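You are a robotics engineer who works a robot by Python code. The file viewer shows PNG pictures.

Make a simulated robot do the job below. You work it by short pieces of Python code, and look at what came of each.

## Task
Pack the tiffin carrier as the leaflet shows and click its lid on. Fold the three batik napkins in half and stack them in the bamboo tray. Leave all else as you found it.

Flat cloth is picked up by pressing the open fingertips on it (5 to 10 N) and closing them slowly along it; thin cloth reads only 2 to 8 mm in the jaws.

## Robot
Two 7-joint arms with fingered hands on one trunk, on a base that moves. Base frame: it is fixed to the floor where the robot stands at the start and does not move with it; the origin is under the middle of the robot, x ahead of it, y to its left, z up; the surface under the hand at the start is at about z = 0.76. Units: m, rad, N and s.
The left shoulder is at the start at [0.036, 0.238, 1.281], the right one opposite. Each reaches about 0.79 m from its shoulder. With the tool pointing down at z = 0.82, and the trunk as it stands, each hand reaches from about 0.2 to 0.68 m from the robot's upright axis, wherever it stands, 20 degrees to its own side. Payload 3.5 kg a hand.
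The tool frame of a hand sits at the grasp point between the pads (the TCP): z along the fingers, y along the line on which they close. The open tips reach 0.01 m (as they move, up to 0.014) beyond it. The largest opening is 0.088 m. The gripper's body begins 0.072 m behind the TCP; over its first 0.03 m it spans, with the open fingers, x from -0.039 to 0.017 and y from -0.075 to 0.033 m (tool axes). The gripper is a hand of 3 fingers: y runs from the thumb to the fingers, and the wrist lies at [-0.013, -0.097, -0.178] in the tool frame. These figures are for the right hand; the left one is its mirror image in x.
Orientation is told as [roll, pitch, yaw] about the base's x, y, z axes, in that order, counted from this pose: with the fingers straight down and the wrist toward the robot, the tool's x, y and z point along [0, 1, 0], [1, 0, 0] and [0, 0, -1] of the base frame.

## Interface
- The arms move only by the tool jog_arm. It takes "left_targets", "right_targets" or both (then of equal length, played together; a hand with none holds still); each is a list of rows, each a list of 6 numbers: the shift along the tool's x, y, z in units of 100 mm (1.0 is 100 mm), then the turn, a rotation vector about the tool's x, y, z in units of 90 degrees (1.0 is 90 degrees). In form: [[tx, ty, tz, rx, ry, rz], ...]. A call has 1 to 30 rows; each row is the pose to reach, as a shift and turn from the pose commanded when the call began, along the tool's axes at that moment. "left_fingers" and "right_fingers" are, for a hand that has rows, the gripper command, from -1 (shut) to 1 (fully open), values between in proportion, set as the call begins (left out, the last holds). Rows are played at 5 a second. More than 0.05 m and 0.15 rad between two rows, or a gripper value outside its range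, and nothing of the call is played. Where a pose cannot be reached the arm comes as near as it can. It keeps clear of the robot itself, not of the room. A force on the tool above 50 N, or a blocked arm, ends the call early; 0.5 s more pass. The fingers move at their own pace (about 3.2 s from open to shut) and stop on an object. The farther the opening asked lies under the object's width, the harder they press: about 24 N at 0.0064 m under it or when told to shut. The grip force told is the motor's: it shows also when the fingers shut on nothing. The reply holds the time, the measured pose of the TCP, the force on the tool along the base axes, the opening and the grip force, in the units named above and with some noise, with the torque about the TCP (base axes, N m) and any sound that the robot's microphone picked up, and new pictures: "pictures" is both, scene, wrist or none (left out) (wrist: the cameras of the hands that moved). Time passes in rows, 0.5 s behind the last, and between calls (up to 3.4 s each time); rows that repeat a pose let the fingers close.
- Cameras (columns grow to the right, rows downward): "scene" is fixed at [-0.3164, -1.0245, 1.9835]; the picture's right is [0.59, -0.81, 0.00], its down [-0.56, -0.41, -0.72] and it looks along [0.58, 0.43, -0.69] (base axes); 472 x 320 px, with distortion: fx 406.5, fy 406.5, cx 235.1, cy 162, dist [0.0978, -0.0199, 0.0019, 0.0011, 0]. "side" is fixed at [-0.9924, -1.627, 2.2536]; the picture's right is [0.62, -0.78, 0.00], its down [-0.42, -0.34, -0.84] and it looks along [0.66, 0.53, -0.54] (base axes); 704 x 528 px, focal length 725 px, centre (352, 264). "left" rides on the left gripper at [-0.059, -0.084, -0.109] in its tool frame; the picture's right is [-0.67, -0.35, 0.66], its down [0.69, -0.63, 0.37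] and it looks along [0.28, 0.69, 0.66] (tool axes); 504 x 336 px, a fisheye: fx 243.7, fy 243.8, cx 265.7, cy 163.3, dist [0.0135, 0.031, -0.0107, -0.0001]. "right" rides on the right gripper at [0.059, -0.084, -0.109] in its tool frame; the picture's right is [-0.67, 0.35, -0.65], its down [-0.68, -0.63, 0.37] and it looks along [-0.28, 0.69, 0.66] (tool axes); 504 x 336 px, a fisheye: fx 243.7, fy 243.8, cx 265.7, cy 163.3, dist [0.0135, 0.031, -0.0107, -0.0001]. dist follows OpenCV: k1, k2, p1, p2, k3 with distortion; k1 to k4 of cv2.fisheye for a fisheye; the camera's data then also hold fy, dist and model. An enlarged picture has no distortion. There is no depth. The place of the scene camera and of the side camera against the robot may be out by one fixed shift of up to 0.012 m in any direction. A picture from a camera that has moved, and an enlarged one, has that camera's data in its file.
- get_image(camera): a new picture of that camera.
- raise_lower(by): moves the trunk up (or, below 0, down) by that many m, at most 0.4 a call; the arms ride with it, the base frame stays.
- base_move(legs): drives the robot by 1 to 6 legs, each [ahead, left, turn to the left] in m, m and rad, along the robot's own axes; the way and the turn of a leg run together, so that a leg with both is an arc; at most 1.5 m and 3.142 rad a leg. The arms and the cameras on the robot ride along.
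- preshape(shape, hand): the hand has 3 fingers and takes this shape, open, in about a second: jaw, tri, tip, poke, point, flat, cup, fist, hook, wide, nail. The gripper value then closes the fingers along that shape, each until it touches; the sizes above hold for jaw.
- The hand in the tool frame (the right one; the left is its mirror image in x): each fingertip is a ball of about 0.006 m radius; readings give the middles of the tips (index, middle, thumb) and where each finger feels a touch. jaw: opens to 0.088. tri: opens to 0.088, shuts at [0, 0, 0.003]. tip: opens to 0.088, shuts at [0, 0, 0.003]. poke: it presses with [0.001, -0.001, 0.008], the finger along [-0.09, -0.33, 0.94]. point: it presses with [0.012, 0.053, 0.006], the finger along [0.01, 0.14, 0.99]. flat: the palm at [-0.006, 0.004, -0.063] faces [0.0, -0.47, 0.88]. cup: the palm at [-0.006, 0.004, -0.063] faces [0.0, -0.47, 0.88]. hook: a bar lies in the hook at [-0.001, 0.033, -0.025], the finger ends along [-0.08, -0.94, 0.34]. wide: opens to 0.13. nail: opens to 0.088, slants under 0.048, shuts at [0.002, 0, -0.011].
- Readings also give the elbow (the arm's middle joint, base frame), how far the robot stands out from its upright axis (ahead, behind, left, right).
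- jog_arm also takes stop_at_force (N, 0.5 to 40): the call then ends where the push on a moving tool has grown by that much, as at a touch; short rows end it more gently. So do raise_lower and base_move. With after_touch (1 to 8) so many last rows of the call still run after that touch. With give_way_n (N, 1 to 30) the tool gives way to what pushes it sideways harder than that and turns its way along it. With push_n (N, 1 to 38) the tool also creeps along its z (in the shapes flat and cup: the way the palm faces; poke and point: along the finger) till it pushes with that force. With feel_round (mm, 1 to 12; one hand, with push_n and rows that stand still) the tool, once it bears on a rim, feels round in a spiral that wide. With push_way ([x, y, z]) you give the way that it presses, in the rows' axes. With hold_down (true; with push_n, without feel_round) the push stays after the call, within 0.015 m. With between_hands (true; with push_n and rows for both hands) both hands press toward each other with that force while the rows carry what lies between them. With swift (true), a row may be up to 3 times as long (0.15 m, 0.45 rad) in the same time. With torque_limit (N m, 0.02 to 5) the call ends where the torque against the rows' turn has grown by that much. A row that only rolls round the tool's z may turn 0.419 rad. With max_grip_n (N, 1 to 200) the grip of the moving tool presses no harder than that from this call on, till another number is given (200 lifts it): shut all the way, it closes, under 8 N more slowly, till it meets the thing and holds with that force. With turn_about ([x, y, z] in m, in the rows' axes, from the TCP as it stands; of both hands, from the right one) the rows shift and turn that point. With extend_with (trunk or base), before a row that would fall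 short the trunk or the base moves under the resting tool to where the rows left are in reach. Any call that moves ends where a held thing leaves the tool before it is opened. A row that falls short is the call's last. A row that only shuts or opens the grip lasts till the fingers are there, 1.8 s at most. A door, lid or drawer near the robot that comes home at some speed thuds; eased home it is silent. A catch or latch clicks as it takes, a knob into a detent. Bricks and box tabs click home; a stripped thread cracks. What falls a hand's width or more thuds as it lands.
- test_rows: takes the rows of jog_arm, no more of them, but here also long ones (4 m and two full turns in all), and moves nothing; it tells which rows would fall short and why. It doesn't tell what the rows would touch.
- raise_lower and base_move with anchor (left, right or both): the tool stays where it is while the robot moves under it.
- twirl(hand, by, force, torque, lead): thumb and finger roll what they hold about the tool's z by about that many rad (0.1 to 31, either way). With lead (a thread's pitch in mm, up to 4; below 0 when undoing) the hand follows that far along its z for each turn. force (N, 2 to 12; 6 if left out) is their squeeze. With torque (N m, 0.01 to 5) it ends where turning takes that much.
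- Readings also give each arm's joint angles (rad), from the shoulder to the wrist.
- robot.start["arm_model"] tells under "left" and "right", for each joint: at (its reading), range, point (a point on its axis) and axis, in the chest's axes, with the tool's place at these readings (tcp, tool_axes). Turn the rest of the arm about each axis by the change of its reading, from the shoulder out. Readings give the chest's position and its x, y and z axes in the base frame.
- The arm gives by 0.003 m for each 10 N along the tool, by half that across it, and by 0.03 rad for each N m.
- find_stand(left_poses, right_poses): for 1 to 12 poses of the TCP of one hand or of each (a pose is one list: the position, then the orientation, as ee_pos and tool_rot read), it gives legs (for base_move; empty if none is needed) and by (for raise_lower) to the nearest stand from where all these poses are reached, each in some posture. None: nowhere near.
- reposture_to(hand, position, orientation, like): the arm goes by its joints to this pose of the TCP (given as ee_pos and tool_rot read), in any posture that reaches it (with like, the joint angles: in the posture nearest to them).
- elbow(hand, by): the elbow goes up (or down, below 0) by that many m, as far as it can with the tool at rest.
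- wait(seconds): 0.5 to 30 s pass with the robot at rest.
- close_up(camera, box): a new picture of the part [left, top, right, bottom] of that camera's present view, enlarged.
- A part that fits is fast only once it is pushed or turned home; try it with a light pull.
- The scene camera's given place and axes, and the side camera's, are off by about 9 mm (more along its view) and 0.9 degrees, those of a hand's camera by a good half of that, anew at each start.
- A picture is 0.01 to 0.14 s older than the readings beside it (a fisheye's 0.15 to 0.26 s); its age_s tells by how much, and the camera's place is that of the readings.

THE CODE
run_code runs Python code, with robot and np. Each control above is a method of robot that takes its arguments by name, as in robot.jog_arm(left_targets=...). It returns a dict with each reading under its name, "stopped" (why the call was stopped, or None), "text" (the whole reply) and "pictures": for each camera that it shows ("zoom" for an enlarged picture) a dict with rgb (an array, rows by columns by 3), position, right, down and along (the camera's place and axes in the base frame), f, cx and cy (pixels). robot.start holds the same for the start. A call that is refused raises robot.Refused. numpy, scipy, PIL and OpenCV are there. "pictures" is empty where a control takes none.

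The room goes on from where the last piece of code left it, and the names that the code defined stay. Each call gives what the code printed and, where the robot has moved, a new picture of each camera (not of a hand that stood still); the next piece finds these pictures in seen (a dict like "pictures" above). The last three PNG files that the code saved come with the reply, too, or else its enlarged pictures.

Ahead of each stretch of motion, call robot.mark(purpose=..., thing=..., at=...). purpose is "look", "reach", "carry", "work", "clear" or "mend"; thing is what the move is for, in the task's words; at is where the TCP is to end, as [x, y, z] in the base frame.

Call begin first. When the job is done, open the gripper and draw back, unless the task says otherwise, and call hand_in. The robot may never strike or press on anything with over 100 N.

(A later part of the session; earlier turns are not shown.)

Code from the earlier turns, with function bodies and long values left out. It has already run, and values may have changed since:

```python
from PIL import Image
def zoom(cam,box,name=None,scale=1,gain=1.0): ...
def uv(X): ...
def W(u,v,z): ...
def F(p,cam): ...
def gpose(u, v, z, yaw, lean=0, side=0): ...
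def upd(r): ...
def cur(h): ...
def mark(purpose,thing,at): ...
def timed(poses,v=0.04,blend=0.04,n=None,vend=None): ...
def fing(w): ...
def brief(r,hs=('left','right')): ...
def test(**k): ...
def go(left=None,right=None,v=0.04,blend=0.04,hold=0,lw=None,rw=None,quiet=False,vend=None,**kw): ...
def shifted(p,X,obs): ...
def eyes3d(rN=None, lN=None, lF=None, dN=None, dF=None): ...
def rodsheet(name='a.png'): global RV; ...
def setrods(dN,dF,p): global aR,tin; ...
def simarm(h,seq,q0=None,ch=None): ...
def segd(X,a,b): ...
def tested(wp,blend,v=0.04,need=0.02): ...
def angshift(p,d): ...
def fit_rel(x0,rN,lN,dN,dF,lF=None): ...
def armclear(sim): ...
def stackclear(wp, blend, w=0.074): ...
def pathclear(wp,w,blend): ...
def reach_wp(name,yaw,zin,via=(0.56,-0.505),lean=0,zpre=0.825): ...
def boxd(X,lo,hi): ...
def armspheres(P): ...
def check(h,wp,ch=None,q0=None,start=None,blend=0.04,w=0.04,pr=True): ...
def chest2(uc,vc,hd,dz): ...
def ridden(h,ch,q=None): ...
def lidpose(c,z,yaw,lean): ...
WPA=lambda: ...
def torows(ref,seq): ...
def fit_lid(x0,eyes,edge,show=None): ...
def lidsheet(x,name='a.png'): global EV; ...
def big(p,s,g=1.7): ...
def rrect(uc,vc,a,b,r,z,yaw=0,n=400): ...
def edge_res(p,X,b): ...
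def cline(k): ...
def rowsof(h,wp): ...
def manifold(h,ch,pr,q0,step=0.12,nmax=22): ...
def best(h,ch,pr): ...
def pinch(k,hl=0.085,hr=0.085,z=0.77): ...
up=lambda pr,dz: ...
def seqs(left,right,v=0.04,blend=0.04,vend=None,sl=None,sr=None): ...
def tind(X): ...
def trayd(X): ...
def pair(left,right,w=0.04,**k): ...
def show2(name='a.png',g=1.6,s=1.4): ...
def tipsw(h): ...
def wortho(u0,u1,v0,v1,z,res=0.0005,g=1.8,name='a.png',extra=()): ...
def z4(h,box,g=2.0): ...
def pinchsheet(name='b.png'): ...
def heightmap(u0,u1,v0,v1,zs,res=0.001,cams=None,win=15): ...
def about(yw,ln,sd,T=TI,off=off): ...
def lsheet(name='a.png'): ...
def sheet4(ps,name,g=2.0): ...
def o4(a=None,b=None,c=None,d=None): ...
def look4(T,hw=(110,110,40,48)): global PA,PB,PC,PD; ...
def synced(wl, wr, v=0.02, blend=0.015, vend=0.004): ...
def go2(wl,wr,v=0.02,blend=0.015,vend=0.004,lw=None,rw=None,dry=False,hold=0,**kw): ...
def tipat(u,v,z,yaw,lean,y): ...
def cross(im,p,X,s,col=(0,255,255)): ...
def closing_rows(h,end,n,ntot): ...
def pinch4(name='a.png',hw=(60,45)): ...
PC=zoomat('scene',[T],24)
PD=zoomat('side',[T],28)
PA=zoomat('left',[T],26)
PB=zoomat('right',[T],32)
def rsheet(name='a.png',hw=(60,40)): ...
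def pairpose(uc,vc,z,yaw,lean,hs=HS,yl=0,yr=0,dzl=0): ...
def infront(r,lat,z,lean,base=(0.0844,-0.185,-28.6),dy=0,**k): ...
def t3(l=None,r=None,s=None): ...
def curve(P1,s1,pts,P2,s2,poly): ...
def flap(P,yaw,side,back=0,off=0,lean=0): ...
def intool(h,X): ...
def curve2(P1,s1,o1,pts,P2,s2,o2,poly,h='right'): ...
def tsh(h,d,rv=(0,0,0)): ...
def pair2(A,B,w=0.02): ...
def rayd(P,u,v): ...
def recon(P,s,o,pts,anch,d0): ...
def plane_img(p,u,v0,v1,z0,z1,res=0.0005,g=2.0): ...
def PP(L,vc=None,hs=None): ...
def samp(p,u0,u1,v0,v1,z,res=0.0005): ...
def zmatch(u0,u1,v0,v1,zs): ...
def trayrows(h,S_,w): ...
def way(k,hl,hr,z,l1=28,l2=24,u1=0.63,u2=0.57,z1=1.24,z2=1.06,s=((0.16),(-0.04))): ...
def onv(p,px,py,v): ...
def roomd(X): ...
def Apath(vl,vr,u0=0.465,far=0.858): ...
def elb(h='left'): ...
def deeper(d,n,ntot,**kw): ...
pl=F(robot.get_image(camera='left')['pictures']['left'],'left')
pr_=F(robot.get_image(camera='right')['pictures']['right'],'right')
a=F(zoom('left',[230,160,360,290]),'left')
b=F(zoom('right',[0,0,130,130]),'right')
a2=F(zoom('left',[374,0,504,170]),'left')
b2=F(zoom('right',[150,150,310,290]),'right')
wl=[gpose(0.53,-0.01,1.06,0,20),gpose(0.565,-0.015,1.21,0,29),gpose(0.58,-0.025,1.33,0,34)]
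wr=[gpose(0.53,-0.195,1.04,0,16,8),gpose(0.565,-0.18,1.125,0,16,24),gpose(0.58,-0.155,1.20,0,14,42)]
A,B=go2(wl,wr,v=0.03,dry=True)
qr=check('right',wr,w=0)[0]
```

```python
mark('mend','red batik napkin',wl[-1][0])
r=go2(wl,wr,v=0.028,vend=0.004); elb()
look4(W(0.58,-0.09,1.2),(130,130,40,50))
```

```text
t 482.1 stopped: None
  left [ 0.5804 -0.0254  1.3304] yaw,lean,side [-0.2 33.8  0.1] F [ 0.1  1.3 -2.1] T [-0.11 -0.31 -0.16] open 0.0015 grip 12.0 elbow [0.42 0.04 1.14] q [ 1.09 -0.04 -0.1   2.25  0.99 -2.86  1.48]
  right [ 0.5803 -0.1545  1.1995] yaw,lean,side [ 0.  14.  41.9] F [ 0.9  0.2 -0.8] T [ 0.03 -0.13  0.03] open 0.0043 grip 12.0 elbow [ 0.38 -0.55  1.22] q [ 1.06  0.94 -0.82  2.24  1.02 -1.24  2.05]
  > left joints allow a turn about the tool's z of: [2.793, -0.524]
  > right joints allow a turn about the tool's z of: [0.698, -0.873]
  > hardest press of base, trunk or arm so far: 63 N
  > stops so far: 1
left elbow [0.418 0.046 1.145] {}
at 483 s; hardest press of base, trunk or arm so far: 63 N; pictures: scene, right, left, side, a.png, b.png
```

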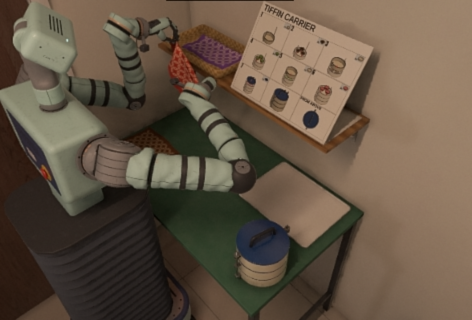

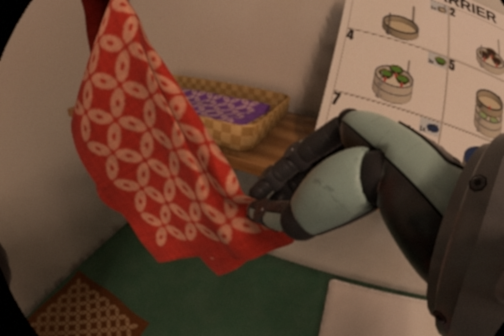

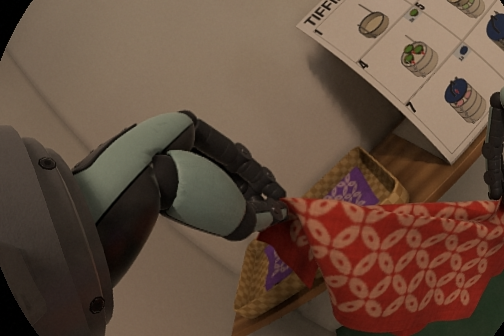

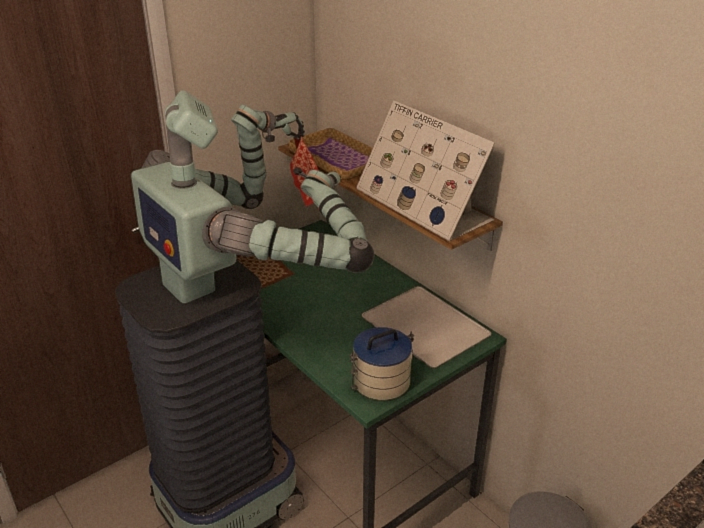

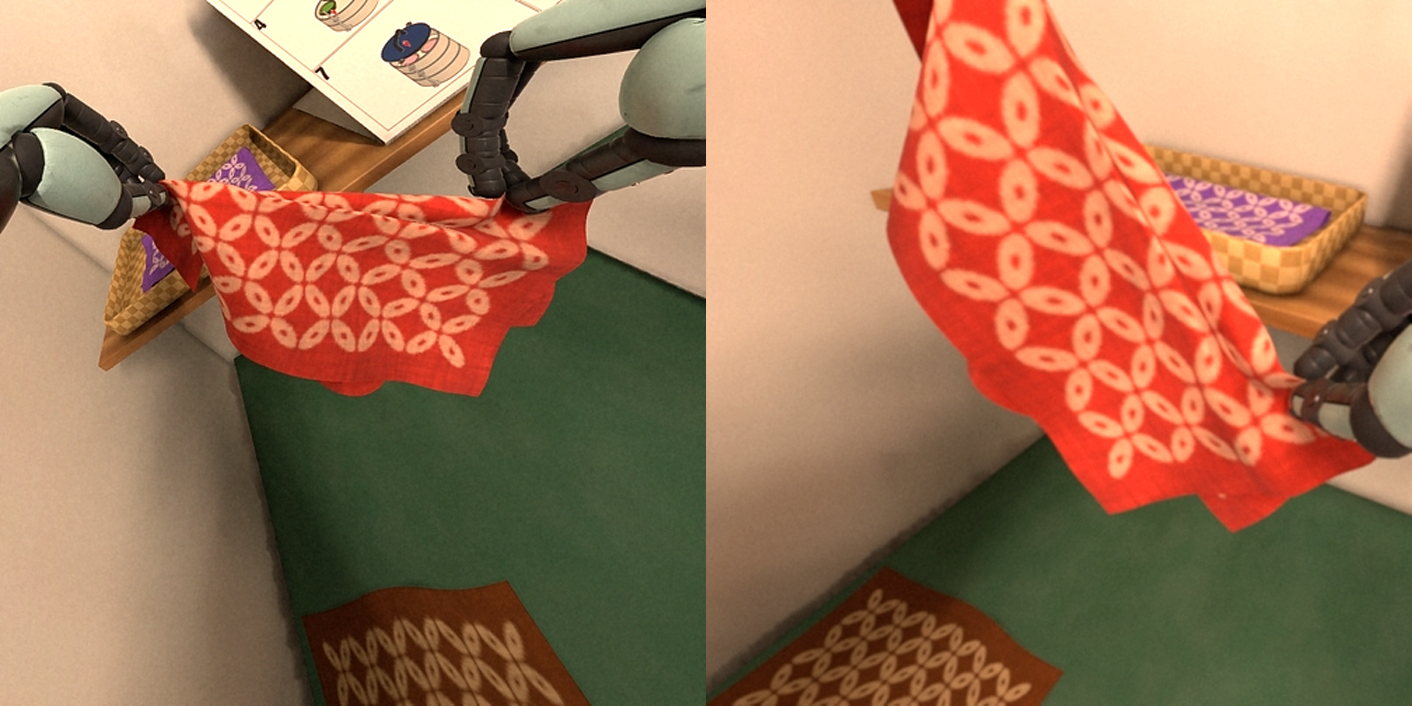

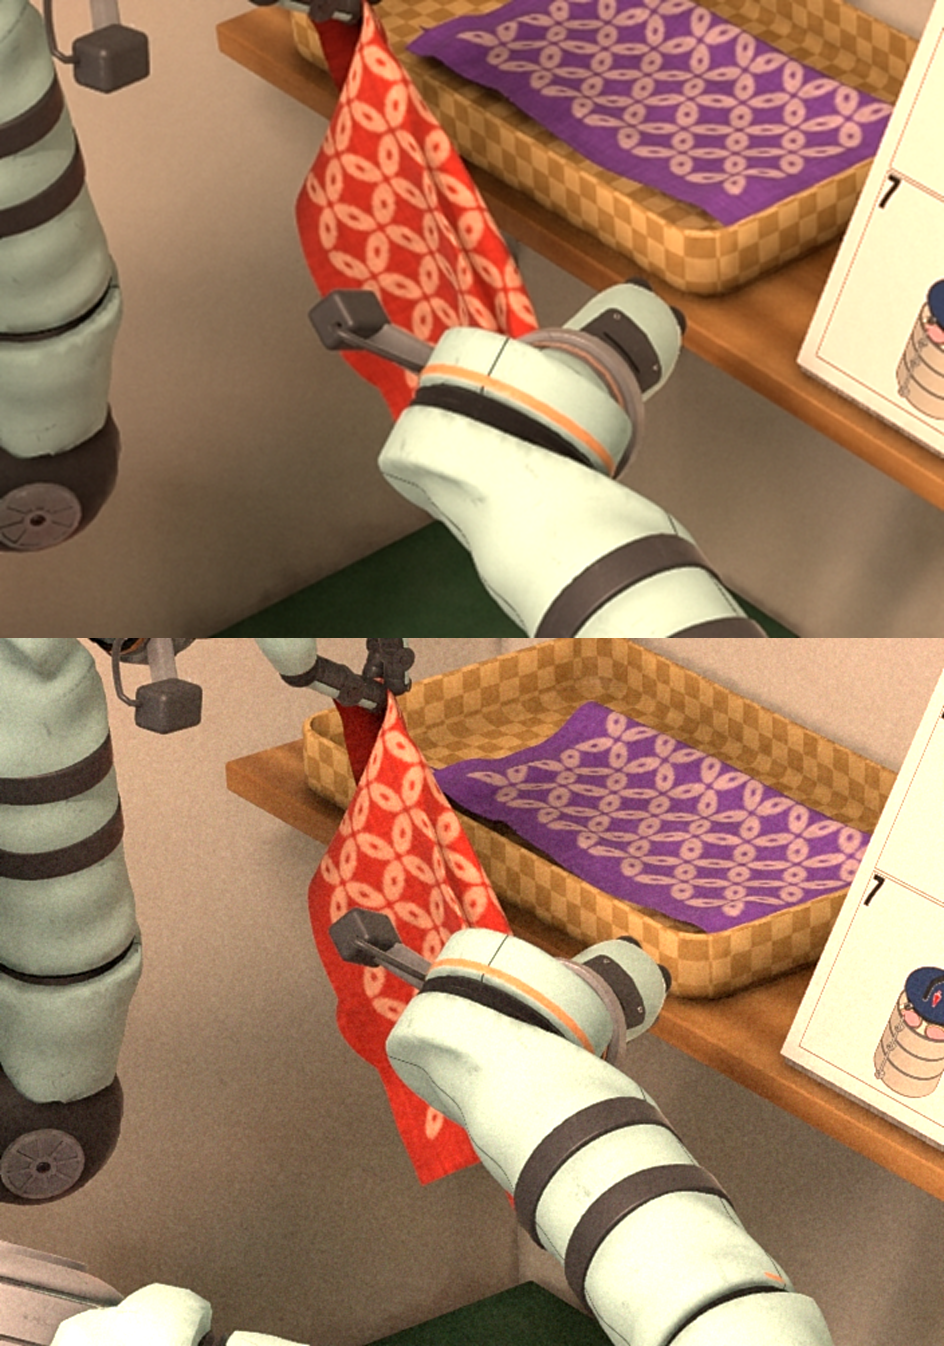

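```python
r1=tsh('right',[0,0,-0.03]); r2=gpose(0.585,-0.165,1.115,-12,4,68)
check('right',[r1,r2],w=0.032)
S_=timed([cur('right'),r1,r2],0.022,0.02,vend=0.004); S_=[cur('right')]*2+S_
mark('mend','red batik napkin',r2[0])
r=upd(robot.jog_arm(right_targets=torows(cur('right'),S_),right_fingers=fing(0.032))); brief(r)
look4(W(0.585,-0.04,1.14),(120,120,40,50))
```

```text
right arm {} hand {} err 0.0001 margin 0.25(j4) |q6|min 0.82 q [ 0.55  0.79 -0.69  2.16  0.51 -0.82  2.17] elbow [ 0.3  -0.55  1.1 ]
t 486.8 stopped: None
  left [ 0.5806 -0.0254  1.33  ] yaw,lean,side [-0.2 33.8  0.1] F [-0.1  1.8 -1.7] T [-0.06 -0.29 -0.21] open 0.0015 grip 12.2 elbow [0.42 0.05 1.14] q [ 1.09 -0.04 -0.11  2.25  0.99 -2.86  1.48]
  right [ 0.5847 -0.1656  1.1151] yaw,lean,side [-12.    4.   68.1] F [1.  1.7 0. ] T [-0.2  -0.06 -0.13] open 0.0307 grip 0.1 elbow [ 0.3  -0.55  1.1 ] q [ 0.55  0.78 -0.69  2.17  0.51 -0.83  2.18]
  > right joints allow a turn about the tool's z of: [0.873, -5.585]
  > hardest press of base, trunk or arm so far: 63 N
  > stops so far: 1
at 488 s; hardest press of base, trunk or arm so far: 63 N; pictures: scene, right, side, a.png, b.png
```

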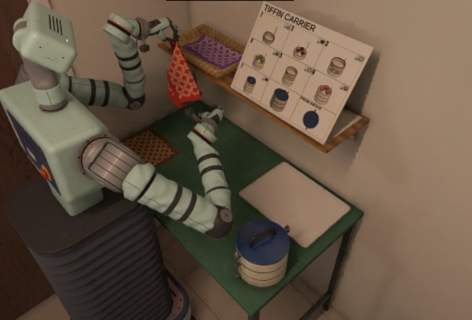

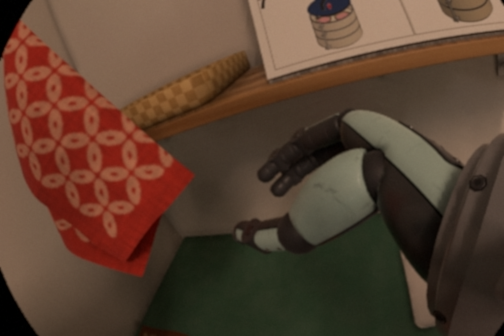

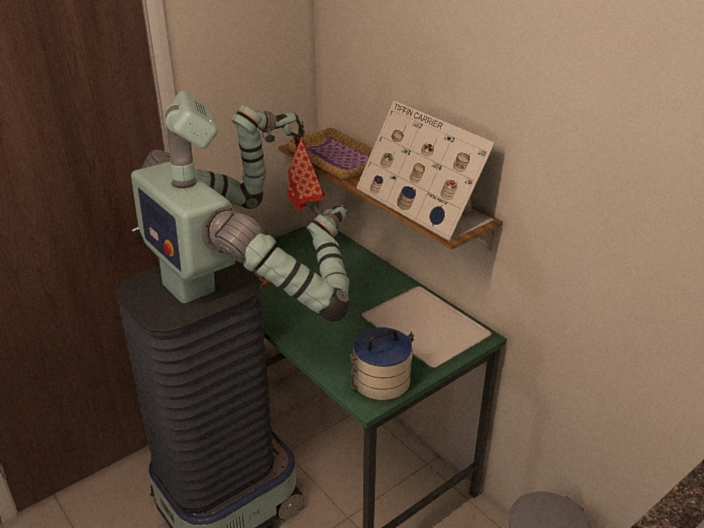

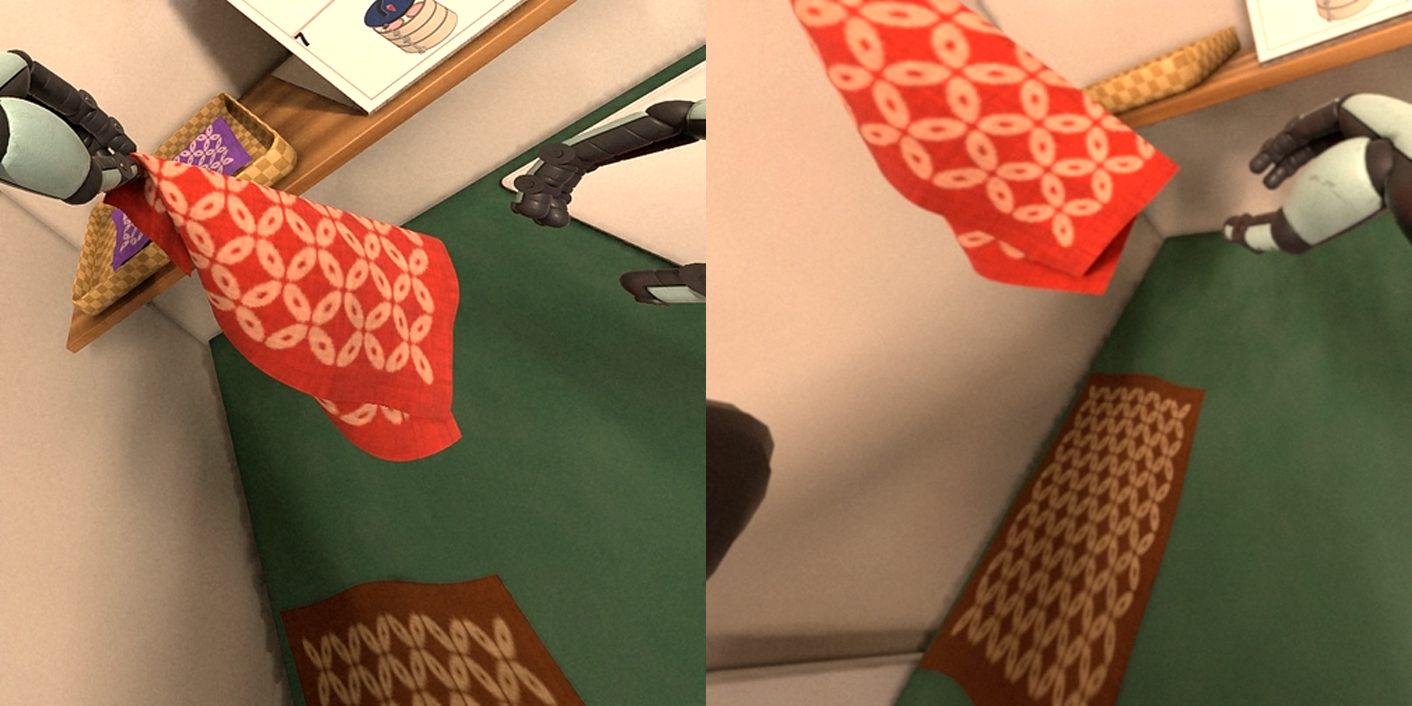

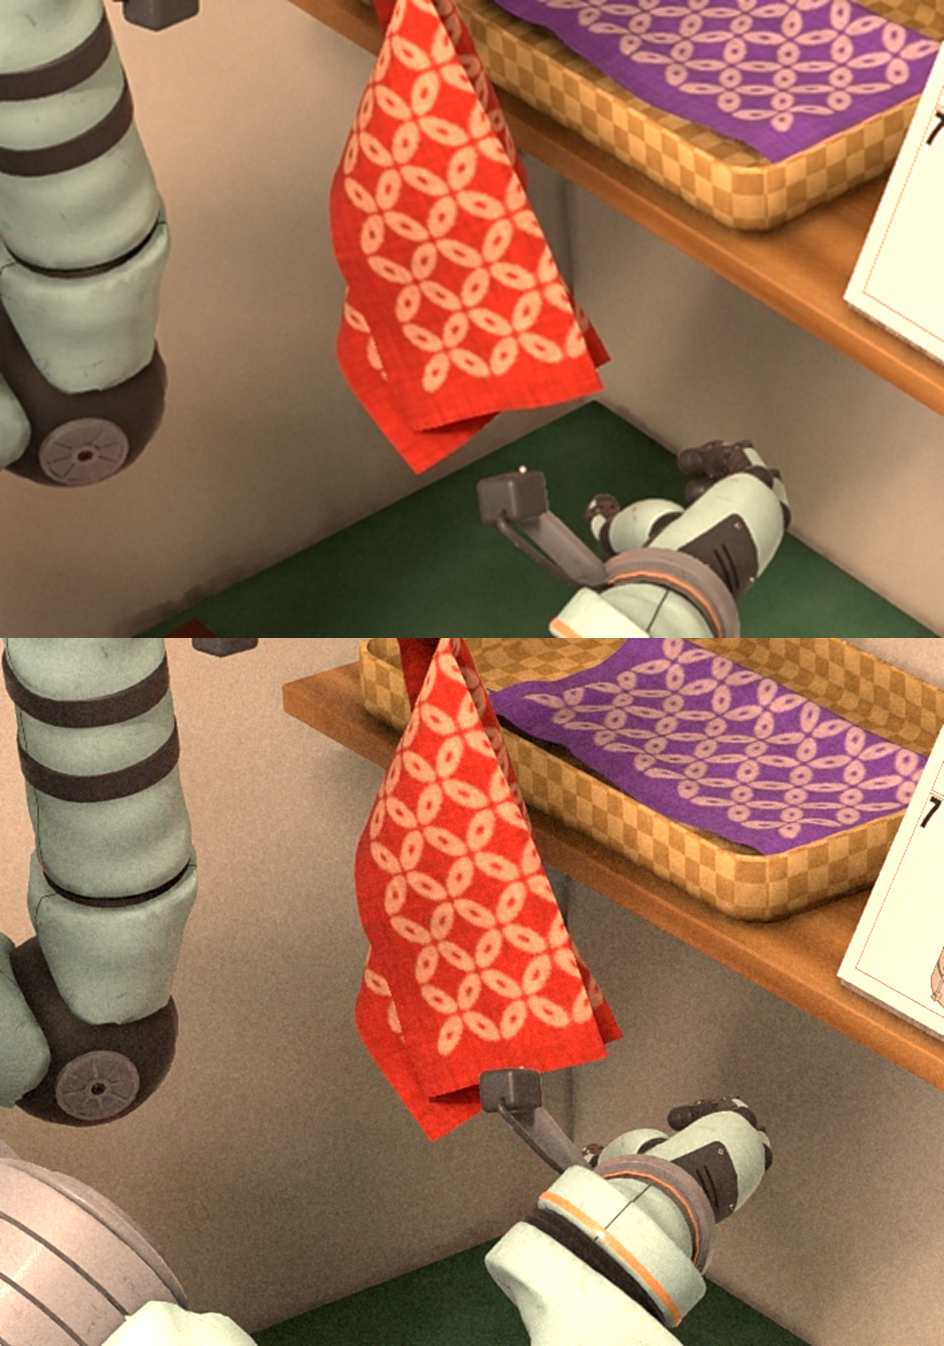

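```python
FRc=o4((462,436),(1104,295),(417,473),(433,1142)); NRc=o4((447,419),(1082,277),(414,430),(430,1099)); print(FRc,NRc)
look4(W(*(FRc[0]+[0,0,0.025])),(40,50,16,20))
```

```text
(array([ 0.5507, -0.0427,  1.0764]), [0.0043, 0.0007, 0.0073, 0.0032]) (array([ 0.5491, -0.0453,  1.1012]), [0.0038, 0.0002, 0.006, 0.0028])
at 490 s; hardest press of base, trunk or arm so far: 63 N; pictures: a.png, b.png
```

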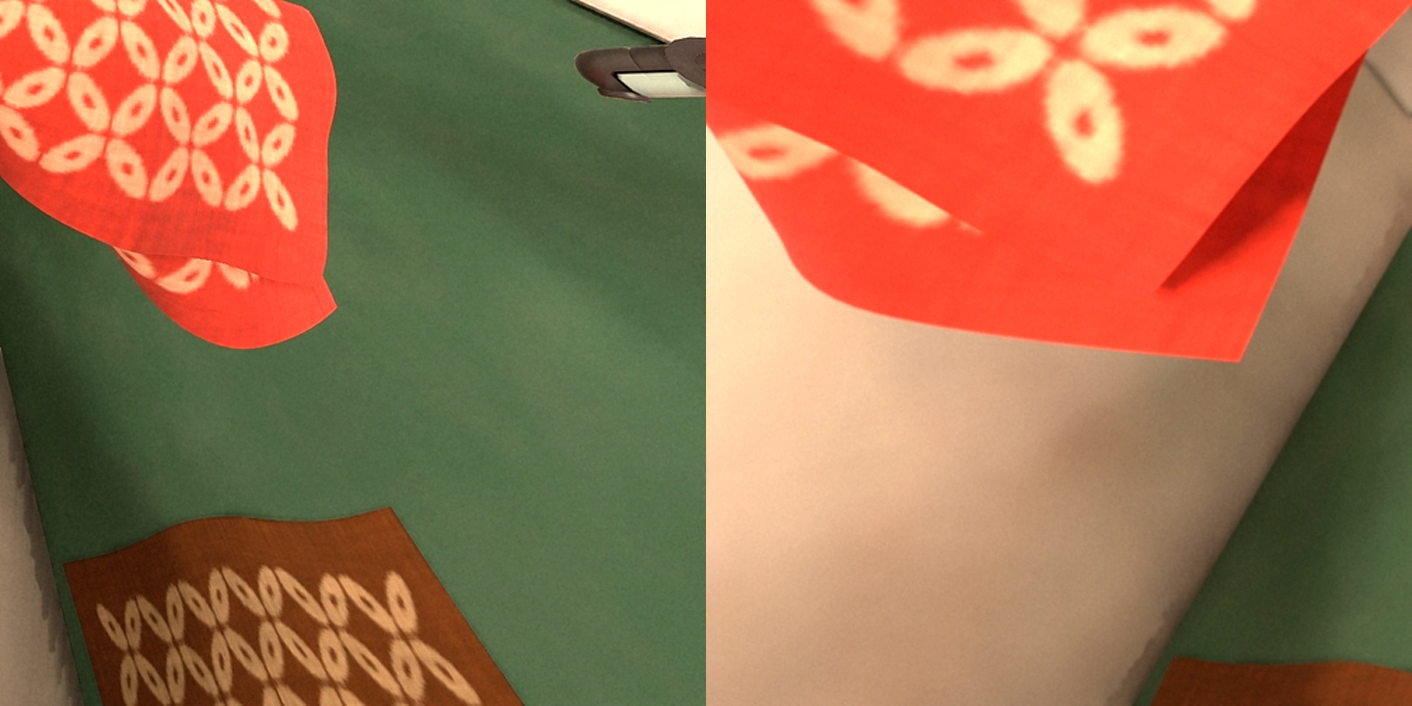

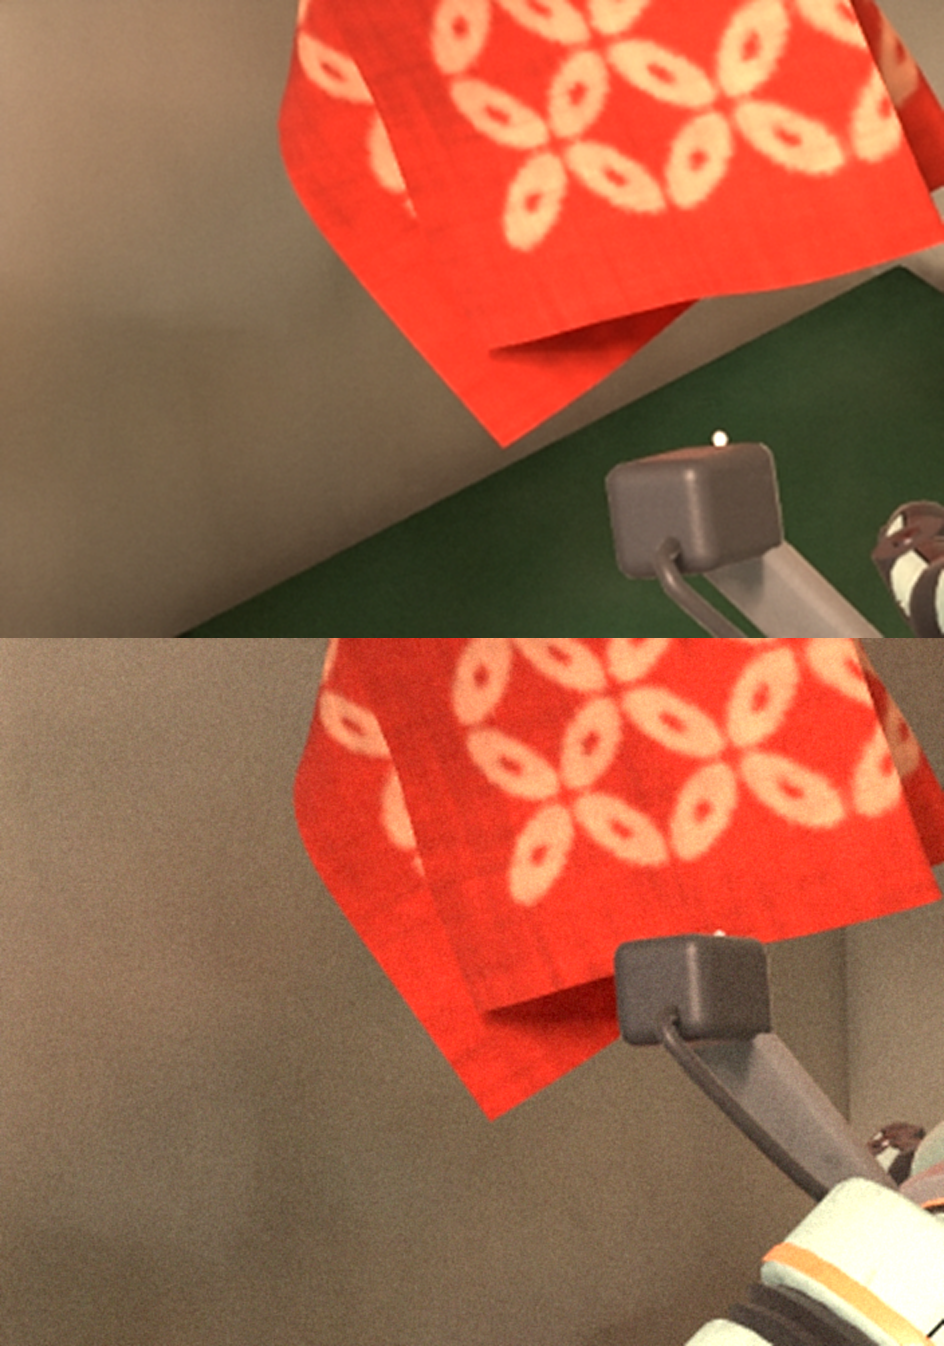

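```python
print('FR',o4((337,307),(1240,361),(503,447),(492,1120)))
print('NR',o4((323,285),(1158,291),(491,351),(482,1013)))
print('NR petal',o4((283,208),(1087,123),(532,200),(540,855)),'junction',o4((263,165),(1065,47),(555,147),(565,797)))
print('NR p2',o4((243,190),(970,62),(490,115),(510,765)),'p3',o4((278,143),(1155,38),(613,178),(622,828)))
print('FR right edge'); curve2(PB,1.4,(706,0),[(1270,290),(1300,215),(1330,140)],PC,2,(0,0),[(503,447),(600,380),(700,298),(800,230)])
print('FR left edge'); curve2(PB,1.4,(706,0),[(1140,352),(1040,340),(940,325),(850,305)],PC,2,(0,0),[(503,447),(400,325),(290,180),(280,130)])
curve2(PB,1.4,(706,0),[(1140,352),(1040,340),(940,325),(850,305)],PA,1.4,(0,0),[(337,307),(300,331),(260,347),(230,348),(200,338),(160,308)])
```

```text
FR (array([ 0.5541, -0.0413,  1.0732]), [0.0004, 0.001, 0.0011, 0.0003])
NR (array([ 0.5508, -0.0458,  1.0992]), [0.0002, 0.0018, 0.0009, 0.001])
NR petal (array([ 0.5567, -0.0565,  1.1346]), [0.0012, 0.0016, 0.0005, 0.0002]) junction (array([ 0.5601, -0.0617,  1.1479]), [0.0006, 0.0013, 0.0013, 0.0006])
NR p2 (array([ 0.5544, -0.0516,  1.1523]), [0.0006, 0.0012, 0.0016, 0.0004]) p3 (array([ 0.5662, -0.0702,  1.1426]), [0.0006, 0.001, 0.0014, 0.0002])
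FR right edge
(1270, 290) [570. 401.] [ 0.5613 -0.0534  1.0858] [0.0001, 0.0001] [ 0.0149 -0.0482  0.1069]
(1300, 215) [628. 357.] [ 0.571  -0.0597  1.0942] [0.0001, 0.0001] [ 0.0205 -0.0368  0.1002]
(1330, 140) [690. 306.] [ 0.5844 -0.0613  1.0997] [0.0, 0.0] [ 0.0251 -0.023   0.0997]
FR left edge
(1140, 352) [434. 366.] [ 0.5532 -0.0213  1.0804] [0.0001, 0.0001] [ 0.022  -0.0631  0.1362]
(1040, 340) [383. 303.] [ 0.5459 -0.0184  1.0968] [0.0001, 0.0001] [ 0.0382 -0.0697  0.1311]
(940, 325) [338. 243.] [ 0.5401 -0.0152  1.1113] [0.0001, 0.0001] [ 0.0527 -0.075   0.1273]
(850, 305) [290. 179.] [ 0.5385 -0.0041  1.1205] [0.0, 0.0] [ 0.0654 -0.0782  0.1335]
(1140, 352) [320. 318.] [ 0.5475 -0.0366  1.0898] [0.0, 0.0] [ 0.0248 -0.0649  0.1176]
(1040, 340) [302. 330.] [ 0.5416 -0.0315  1.1038] [0.0, 0.0] [ 0.0396 -0.0707  0.1157]
(940, 325) [278. 340.] [ 0.537  -0.0255  1.1159] [0.0, 0.0] [ 0.053  -0.0755  0.1156]
(850, 305) [269. 343.] [ 0.5326 -0.0252  1.1285] [0.0, 0.0] [ 0.0648 -0.0791  0.1103]
at 490 s; hardest press of base, trunk or arm so far: 63 N; pictures: none, as the robot has not moved
```

```python
for dy in (-35,-50):
  for P0,ln in [((0.58,-0.025,1.33),34),((0.60,-0.05,1.33),34)]:
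    e=gpose(*P0,dy,ln); print('left',dy,P0,end=' '); check('left',[e],w=0)
    c,s=np.cos(np.radians(dy)),np.sin(np.radians(dy)); o=np.array([0.554-0.5805,-0.041+0.0254]); Pn=(P0[0]+c*o[0]-s*o[1],P0[1]+s*o[0]+c*o[1],1.093)
    for side in (90,100):
        wp=[flap(Pn,40+dy,side,0.06),flap(Pn,40+dy,side,0)]; print('   ',side,np.round(Pn,3),end=' '); check('right',wp,w=0.03)
```

```text
left -35 (0.58, -0.025, 1.33) left arm {} hand {} err 0.0001 margin 0.04(j6) |q6|min 2.46 q [ 1.03  0.11  0.18  2.21  1.51 -2.46  1.01] elbow [0.42 0.1  1.14]
    90 [ 0.549 -0.023  1.093] right arm {} hand {} err 0.0001 margin 0.36(j4) |q6|min 0.18 q [ 0.57  0.44 -0.87  1.83  0.41 -0.24  1.99] elbow [ 0.32 -0.45  1.05]
    100 [ 0.549 -0.023  1.093] right arm {} hand {} err 0.0001 margin 0.36(j4) |q6|min 0.01 q [ 0.5   0.38 -0.85  1.74  0.33 -0.02  1.96] elbow [ 0.3  -0.44  1.03]
left -35 (0.6, -0.05, 1.33) left arm {} hand {} err 0.0 margin 0.05(j6) |q6|min 2.24 q [ 1.04  0.17  0.07  2.12  1.36 -2.24  0.93] elbow [0.43 0.11 1.14]
    90 [ 0.569 -0.048  1.093] right arm {} hand {} err 0.0 margin 0.36(j4) |q6|min 0.08 q [ 0.62  0.53 -0.89  1.79  0.48 -0.16  1.96] elbow [ 0.33 -0.48  1.06]
    100 [ 0.569 -0.048  1.093] right arm {} hand {} err 0.0 margin 0.36(j4) |q6|min 0.05 q [ 0.56  0.46 -0.86  1.71  0.39  0.06  1.96] elbow [ 0.32 -0.46  1.05]
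left -50 (0.58, -0.025, 1.33) left arm {} hand {} err 0.0001 margin 0.04(j6) |q6|min 2.40 q [ 1.04  0.13  0.29  2.08  1.76 -2.4   0.83] elbow [0.42 0.11 1.14]
    90 [ 0.551 -0.015  1.093] right arm {} hand {} err 0.0001 margin 0.35(j4) |q6|min 0.49 q [ 0.34  0.19 -0.75  1.9   0.02 -0.51  2.15] elbow [ 0.26 -0.39  1.  ]
    100 [ 0.551 -0.015  1.093] right arm {} hand {} err 0.0001 margin 0.36(j4) |q6|min 0.20 q [ 0.25  0.1  -0.69  1.81 -0.06 -0.23  2.06] elbow [ 0.23 -0.37  0.98]
left -50 (0.6, -0.05, 1.33) left arm {} hand {} err 0.0 margin 0.04(j6) |q6|min 2.21 q [ 1.05  0.15  0.2   2.    1.61 -2.21  0.72] elbow [0.43 0.11 1.14]
    90 [ 0.571 -0.04   1.093] right arm {} hand {} err 0.0001 margin 0.36(j4) |q6|min 0.44 q [ 0.38  0.27 -0.71  1.89  0.1  -0.46  2.13] elbow [ 0.27 -0.41  1.  ]
    100 [ 0.571 -0.04   1.093] right arm {} hand {} err 0.0001 margin 0.36(j4) |q6|min 0.16 q [ 0.29  0.17 -0.66  1.79  0.02 -0.2   2.05] elbow [ 0.24 -0.39  0.99]
at 490 s; hardest press of base, trunk or arm so far: 63 N; pictures: none, as the robot has not moved
```

```python
el=gpose(0.595,-0.045,1.33,-48,34); Pn=(0.566,-0.036,1.093)
er=flap(Pn,-8,92,0.075)
check('left',[el],w=0); check('right',[er],w=0.03); A,B=go2([el],[er],v=0.022,dry=True); pair2(A,B,0.03)
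mark('mend','red batik napkin',er[0])
r=go2([el],[er],v=0.022,vend=0.002); elb()
look4(W(Pn[0],Pn[1],1.10),(45,60,18,22))
```

```text
left arm {} hand {} err 0.0001 margin 0.04(j6) |q6|min 2.25 q [ 1.04  0.14  0.2   2.04  1.6  -2.25  0.76] elbow [0.43 0.11 1.14]
right arm {} hand {} err 0.0001 margin 0.36(j4) |q6|min 0.31 q [ 0.31  0.5  -0.68  2.    0.21 -0.31  2.11] elbow [ 0.25 -0.49  1.02]
15 rows; span 0.25 0.256
every row is in reach
hand gap [0.19  0.197 0.206 0.216 0.225 0.224 0.223 0.222 0.222 0.221 0.221 0.221 0.221 0.221 0.222]
t 494.7 stopped: None
  left [ 0.5957 -0.045   1.33  ] yaw,lean,side [-47.8  34.2  -0.1] F [ 0.3  0.6 -1.7] T [-0.14 -0.14  0.  ] open 0.0015 grip 12.2 elbow [0.43 0.14 1.15] q [ 1.03  0.26  0.13  2.05  1.6  -2.12  0.77]
  right [ 0.5558 -0.1124  1.09  ] yaw,lean,side [-8.2 -0.  91.5] F [ 0.6  2.3 -0.3] T [-0.07 -0.31 -0.16] open 0.0307 grip 0.0 elbow [ 0.25 -0.49  1.02] q [ 0.3   0.5  -0.67  2.02  0.22 -0.34  2.09]
  > left joints allow a turn about the tool's z of: [1.745, -1.396]
  > right joints allow a turn about the tool's z of: [2.443, -6.283]
  > hardest press of base, trunk or arm so far: 63 N
  > stops so far: 1
left elbow [0.427 0.146 1.146] {}
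at 495 s; hardest press of base, trunk or arm so far: 63 N; pictures: scene, right, left, side, a.png, b.png
```

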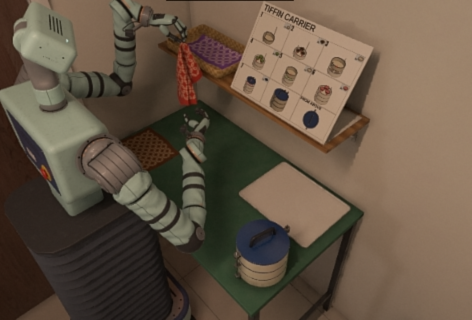

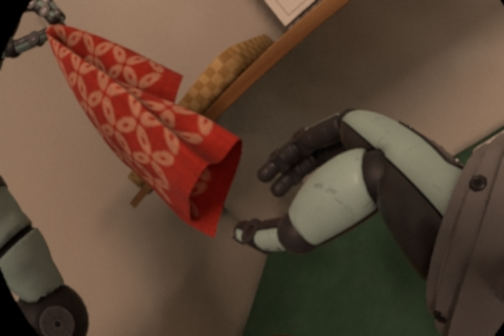

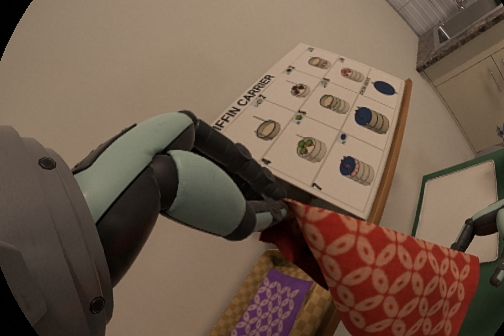

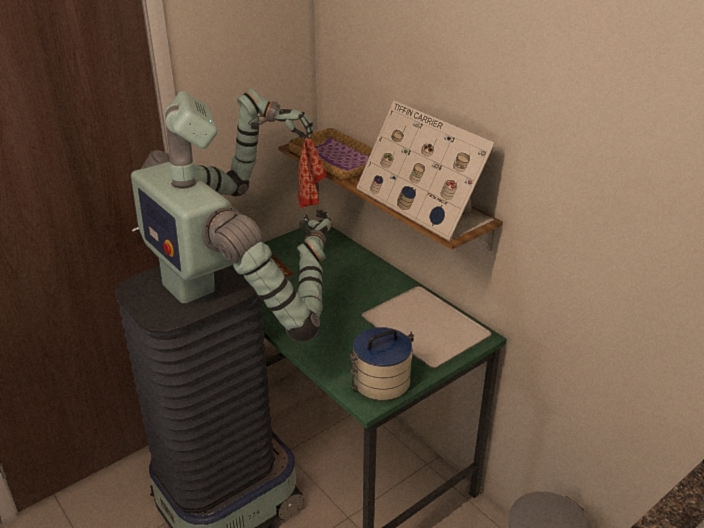

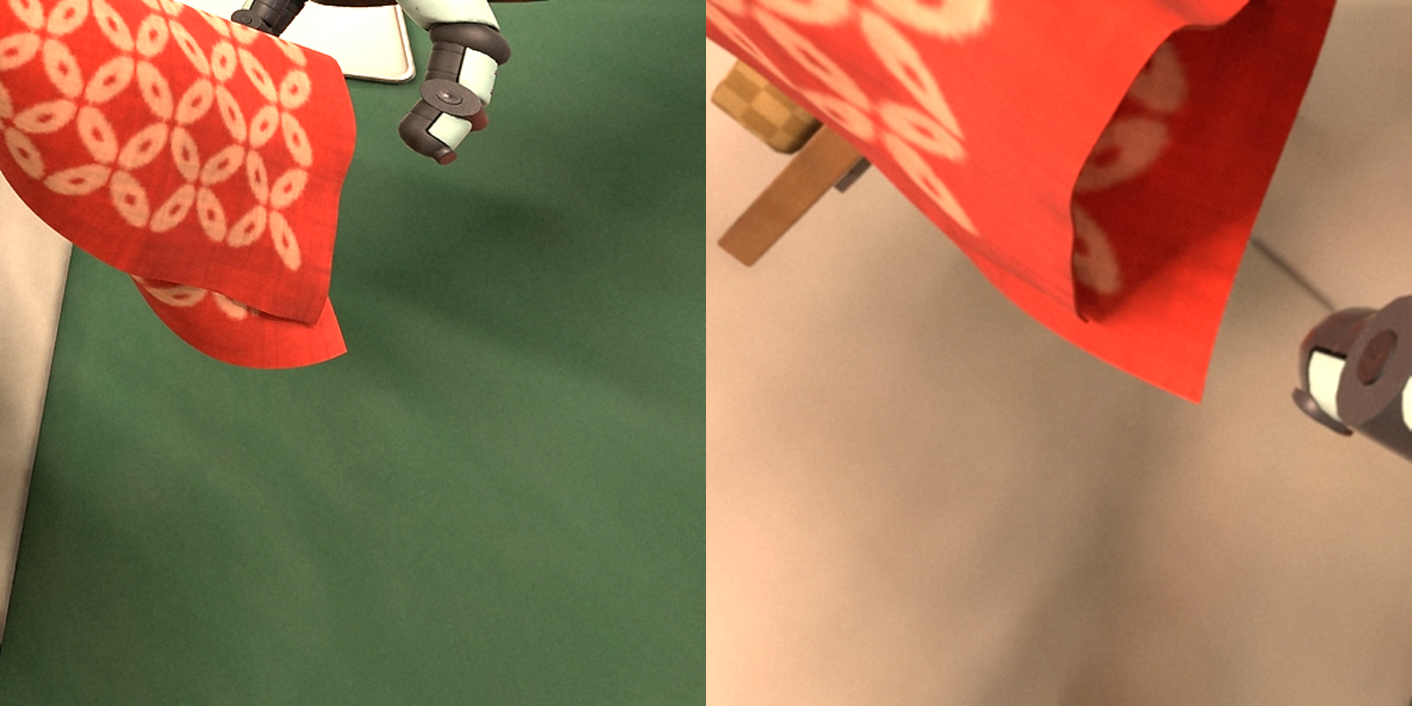

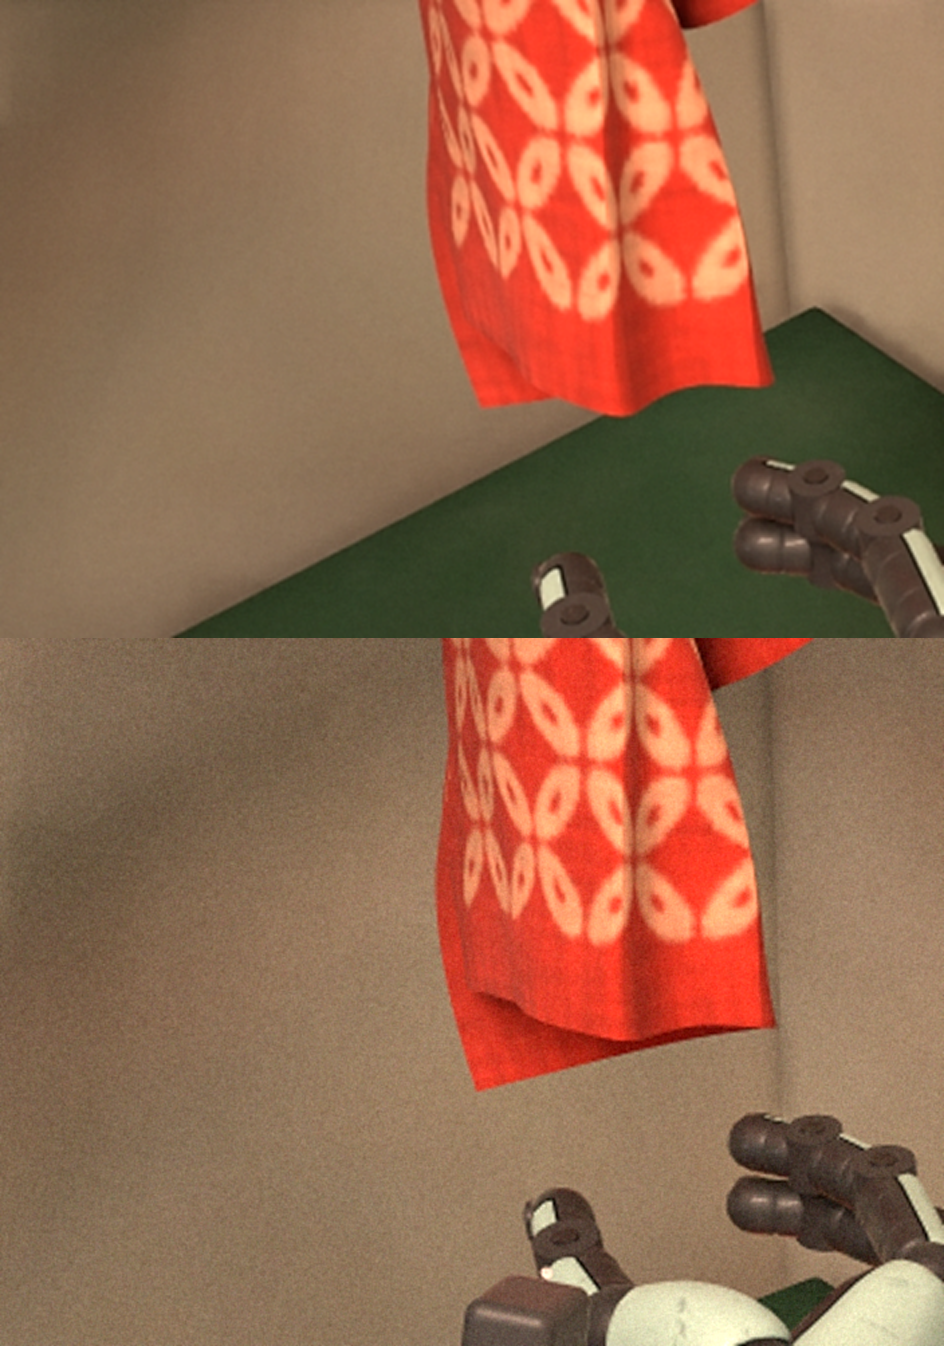

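```python
for n,args in [('FR',((347,351),(1200,404),(481,407),(477,1090))),('NR',((316,324),(1088,322),None,(473,988)))]:
    X,e=o4(*args); print(n,X,e,intool('right',X))
print('FR right edge'); curve2(PB,1.4,(706,0),[(1215,335),(1235,270),(1255,215),(1285,130)],PD,1.341,(0,638),[(477,1090),(620,1054),(730,1029),(775,1026)])
print('FR right edge'); curve2(PB,1.4,(706,0),[(1207,370),(1215,335)],PA,1.4,(0,0),[(347,351),(330,296),(320,270)])
print('FR left edge'); curve2(PB,1.4,(706,0),[(1150,383),(1090,355),(1030,315),(990,282)],PA,1.4,(0,0),[(347,351),(310,365),(270,369),(230,364),(190,348),(150,305)])
print('NR right edge'); curve2(PB,1.4,(706,0),[(1075,290),(1073,210),(1095,140),(1140,60)],PD,1.341,(0,638),[(473,988),(510,1000),(530,1016),(580,1033),(625,1041),(680,1028)])
```

```text
FR [ 0.5679 -0.0283  1.0744] [0.0006, 0.0009, 0.0004, 0.0002] [-0.0178 -0.0001  0.0845]
NR [ 0.5673 -0.0283  1.0991] [0.0012, 0.0008, 0.0007] [ 0.0069 -0.0007  0.0851]
FR right edge
(1215, 335) [ 528. 1077.] [ 0.5689 -0.0461  1.085 ] [0.0002, 0.0002] [-0.0068  0.0034  0.0673]
(1235, 270) [ 576. 1065.] [ 0.5725 -0.058   1.0916] [0.0, 0.0] [0.0001 0.0087 0.0562]
(1255, 215) [ 616. 1055.] [ 0.5768 -0.0663  1.096 ] [0.0001, 0.0001] [0.0048 0.0142 0.0488]
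(1285, 130) [ 674. 1042.] [ 0.5815 -0.0801  1.1033] [0.0, 0.0] [0.0124 0.0208 0.0359]
FR right edge
(1207, 370) [333. 306.] [ 0.5679 -0.0389  1.0805] [0.0, 0.0] [-0.0114  0.0014  0.0742]
(1215, 335) [322. 275.] [ 0.5687 -0.0466  1.0851] [0.0, 0.0] [-0.0067  0.0033  0.0668]
FR left edge
(1150, 383) [326. 359.] [ 0.5704 -0.0212  1.0822] [0.0, 0.0] [-0.0102  0.0014  0.0921]
(1090, 355) [310. 365.] [ 0.5709 -0.0157  1.0929] [0.0, 0.0] [0.0003 0.0011 0.0979]
(1030, 315) [282. 368.] [ 0.5737 -0.0093  1.1047] [0.0, 0.0] [0.012  0.0029 0.1049]
(990, 282) [258. 367.] [ 0.5768 -0.0047  1.1134] [0.0, 0.0] [0.0205 0.0053 0.1102]
NR right edge
(1075, 290) [487. 993.] [ 0.5579 -0.0483  1.1093] [0.0, 0.0] [ 0.0176 -0.0071  0.0642]
(1073, 210) [ 527. 1014.] [ 0.5449 -0.0813  1.1228] [0.0, 0.0] [ 0.032  -0.0152  0.0301]
(1095, 140) [ 562. 1027.] [ 0.5409 -0.0994  1.1288] [0.0001, 0.0001] [ 0.0385 -0.0166  0.0117]
(1140, 60) [ 605. 1038.] [ 0.5412 -0.1138  1.1324] [0.0, 0.0] [ 0.0424 -0.0142 -0.0023]
at 495 s; hardest press of base, trunk or arm so far: 63 N; pictures: none, as the robot has not moved
```

```python
p_,R_=cur('right'); Pf=uv(p_+R_@np.array([0.005,0.002,0.078])); print(Pf)
lo=Pf-[0,0,0.004]
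wp=[flap(lo,-9,102,0.035,0.016),flap(lo,-9,104,0.004,0.019),flap(Pf,-9,104,0.0,0.021)]
check('right',wp,w=0.03); test(right=wp,v=0.014,blend=0.008)
mark('reach','red batik napkin',wp[-1][0])
r=go(right=wp,v=0.014,blend=0.008,vend=0.002)
look4(W(*Pf),(35,55,16,20))
```

```text
[ 0.5689 -0.0356  1.097 ]
right arm {} hand {} err 0.0001 margin 0.53(j4) |q6|min 0.07 q [ 0.34  0.16 -0.63  1.7   0.07 -0.08  2.  ] elbow [ 0.26 -0.38  0.99]
8 rows; every row is in reach
right fingertips at the last pose, as now bent (base frame): [[0.588, -0.17, 1.102], [0.589, -0.166, 1.088], [0.547, -0.153, 1.097]]
t 498.2 stopped: None
  right [ 0.5886 -0.0422  1.0962] yaw,lean,side [ -8.7  -0.  104.3] F [ 0.3  1.8 -0.7] T [ 0.15 -0.05 -0.37] open 0.0307 grip 0.0 elbow [ 0.26 -0.39  0.99] q [ 0.34  0.16 -0.64  1.7   0.1  -0.08  1.98]
  > right joints allow a turn about the tool's z of: [2.618, -6.283]
  > hardest press of base, trunk or arm so far: 63 N
  > stops so far: 1
at 498 s; hardest press of base, trunk or arm so far: 63 N; pictures: scene, right, side, a.png, b.png
```

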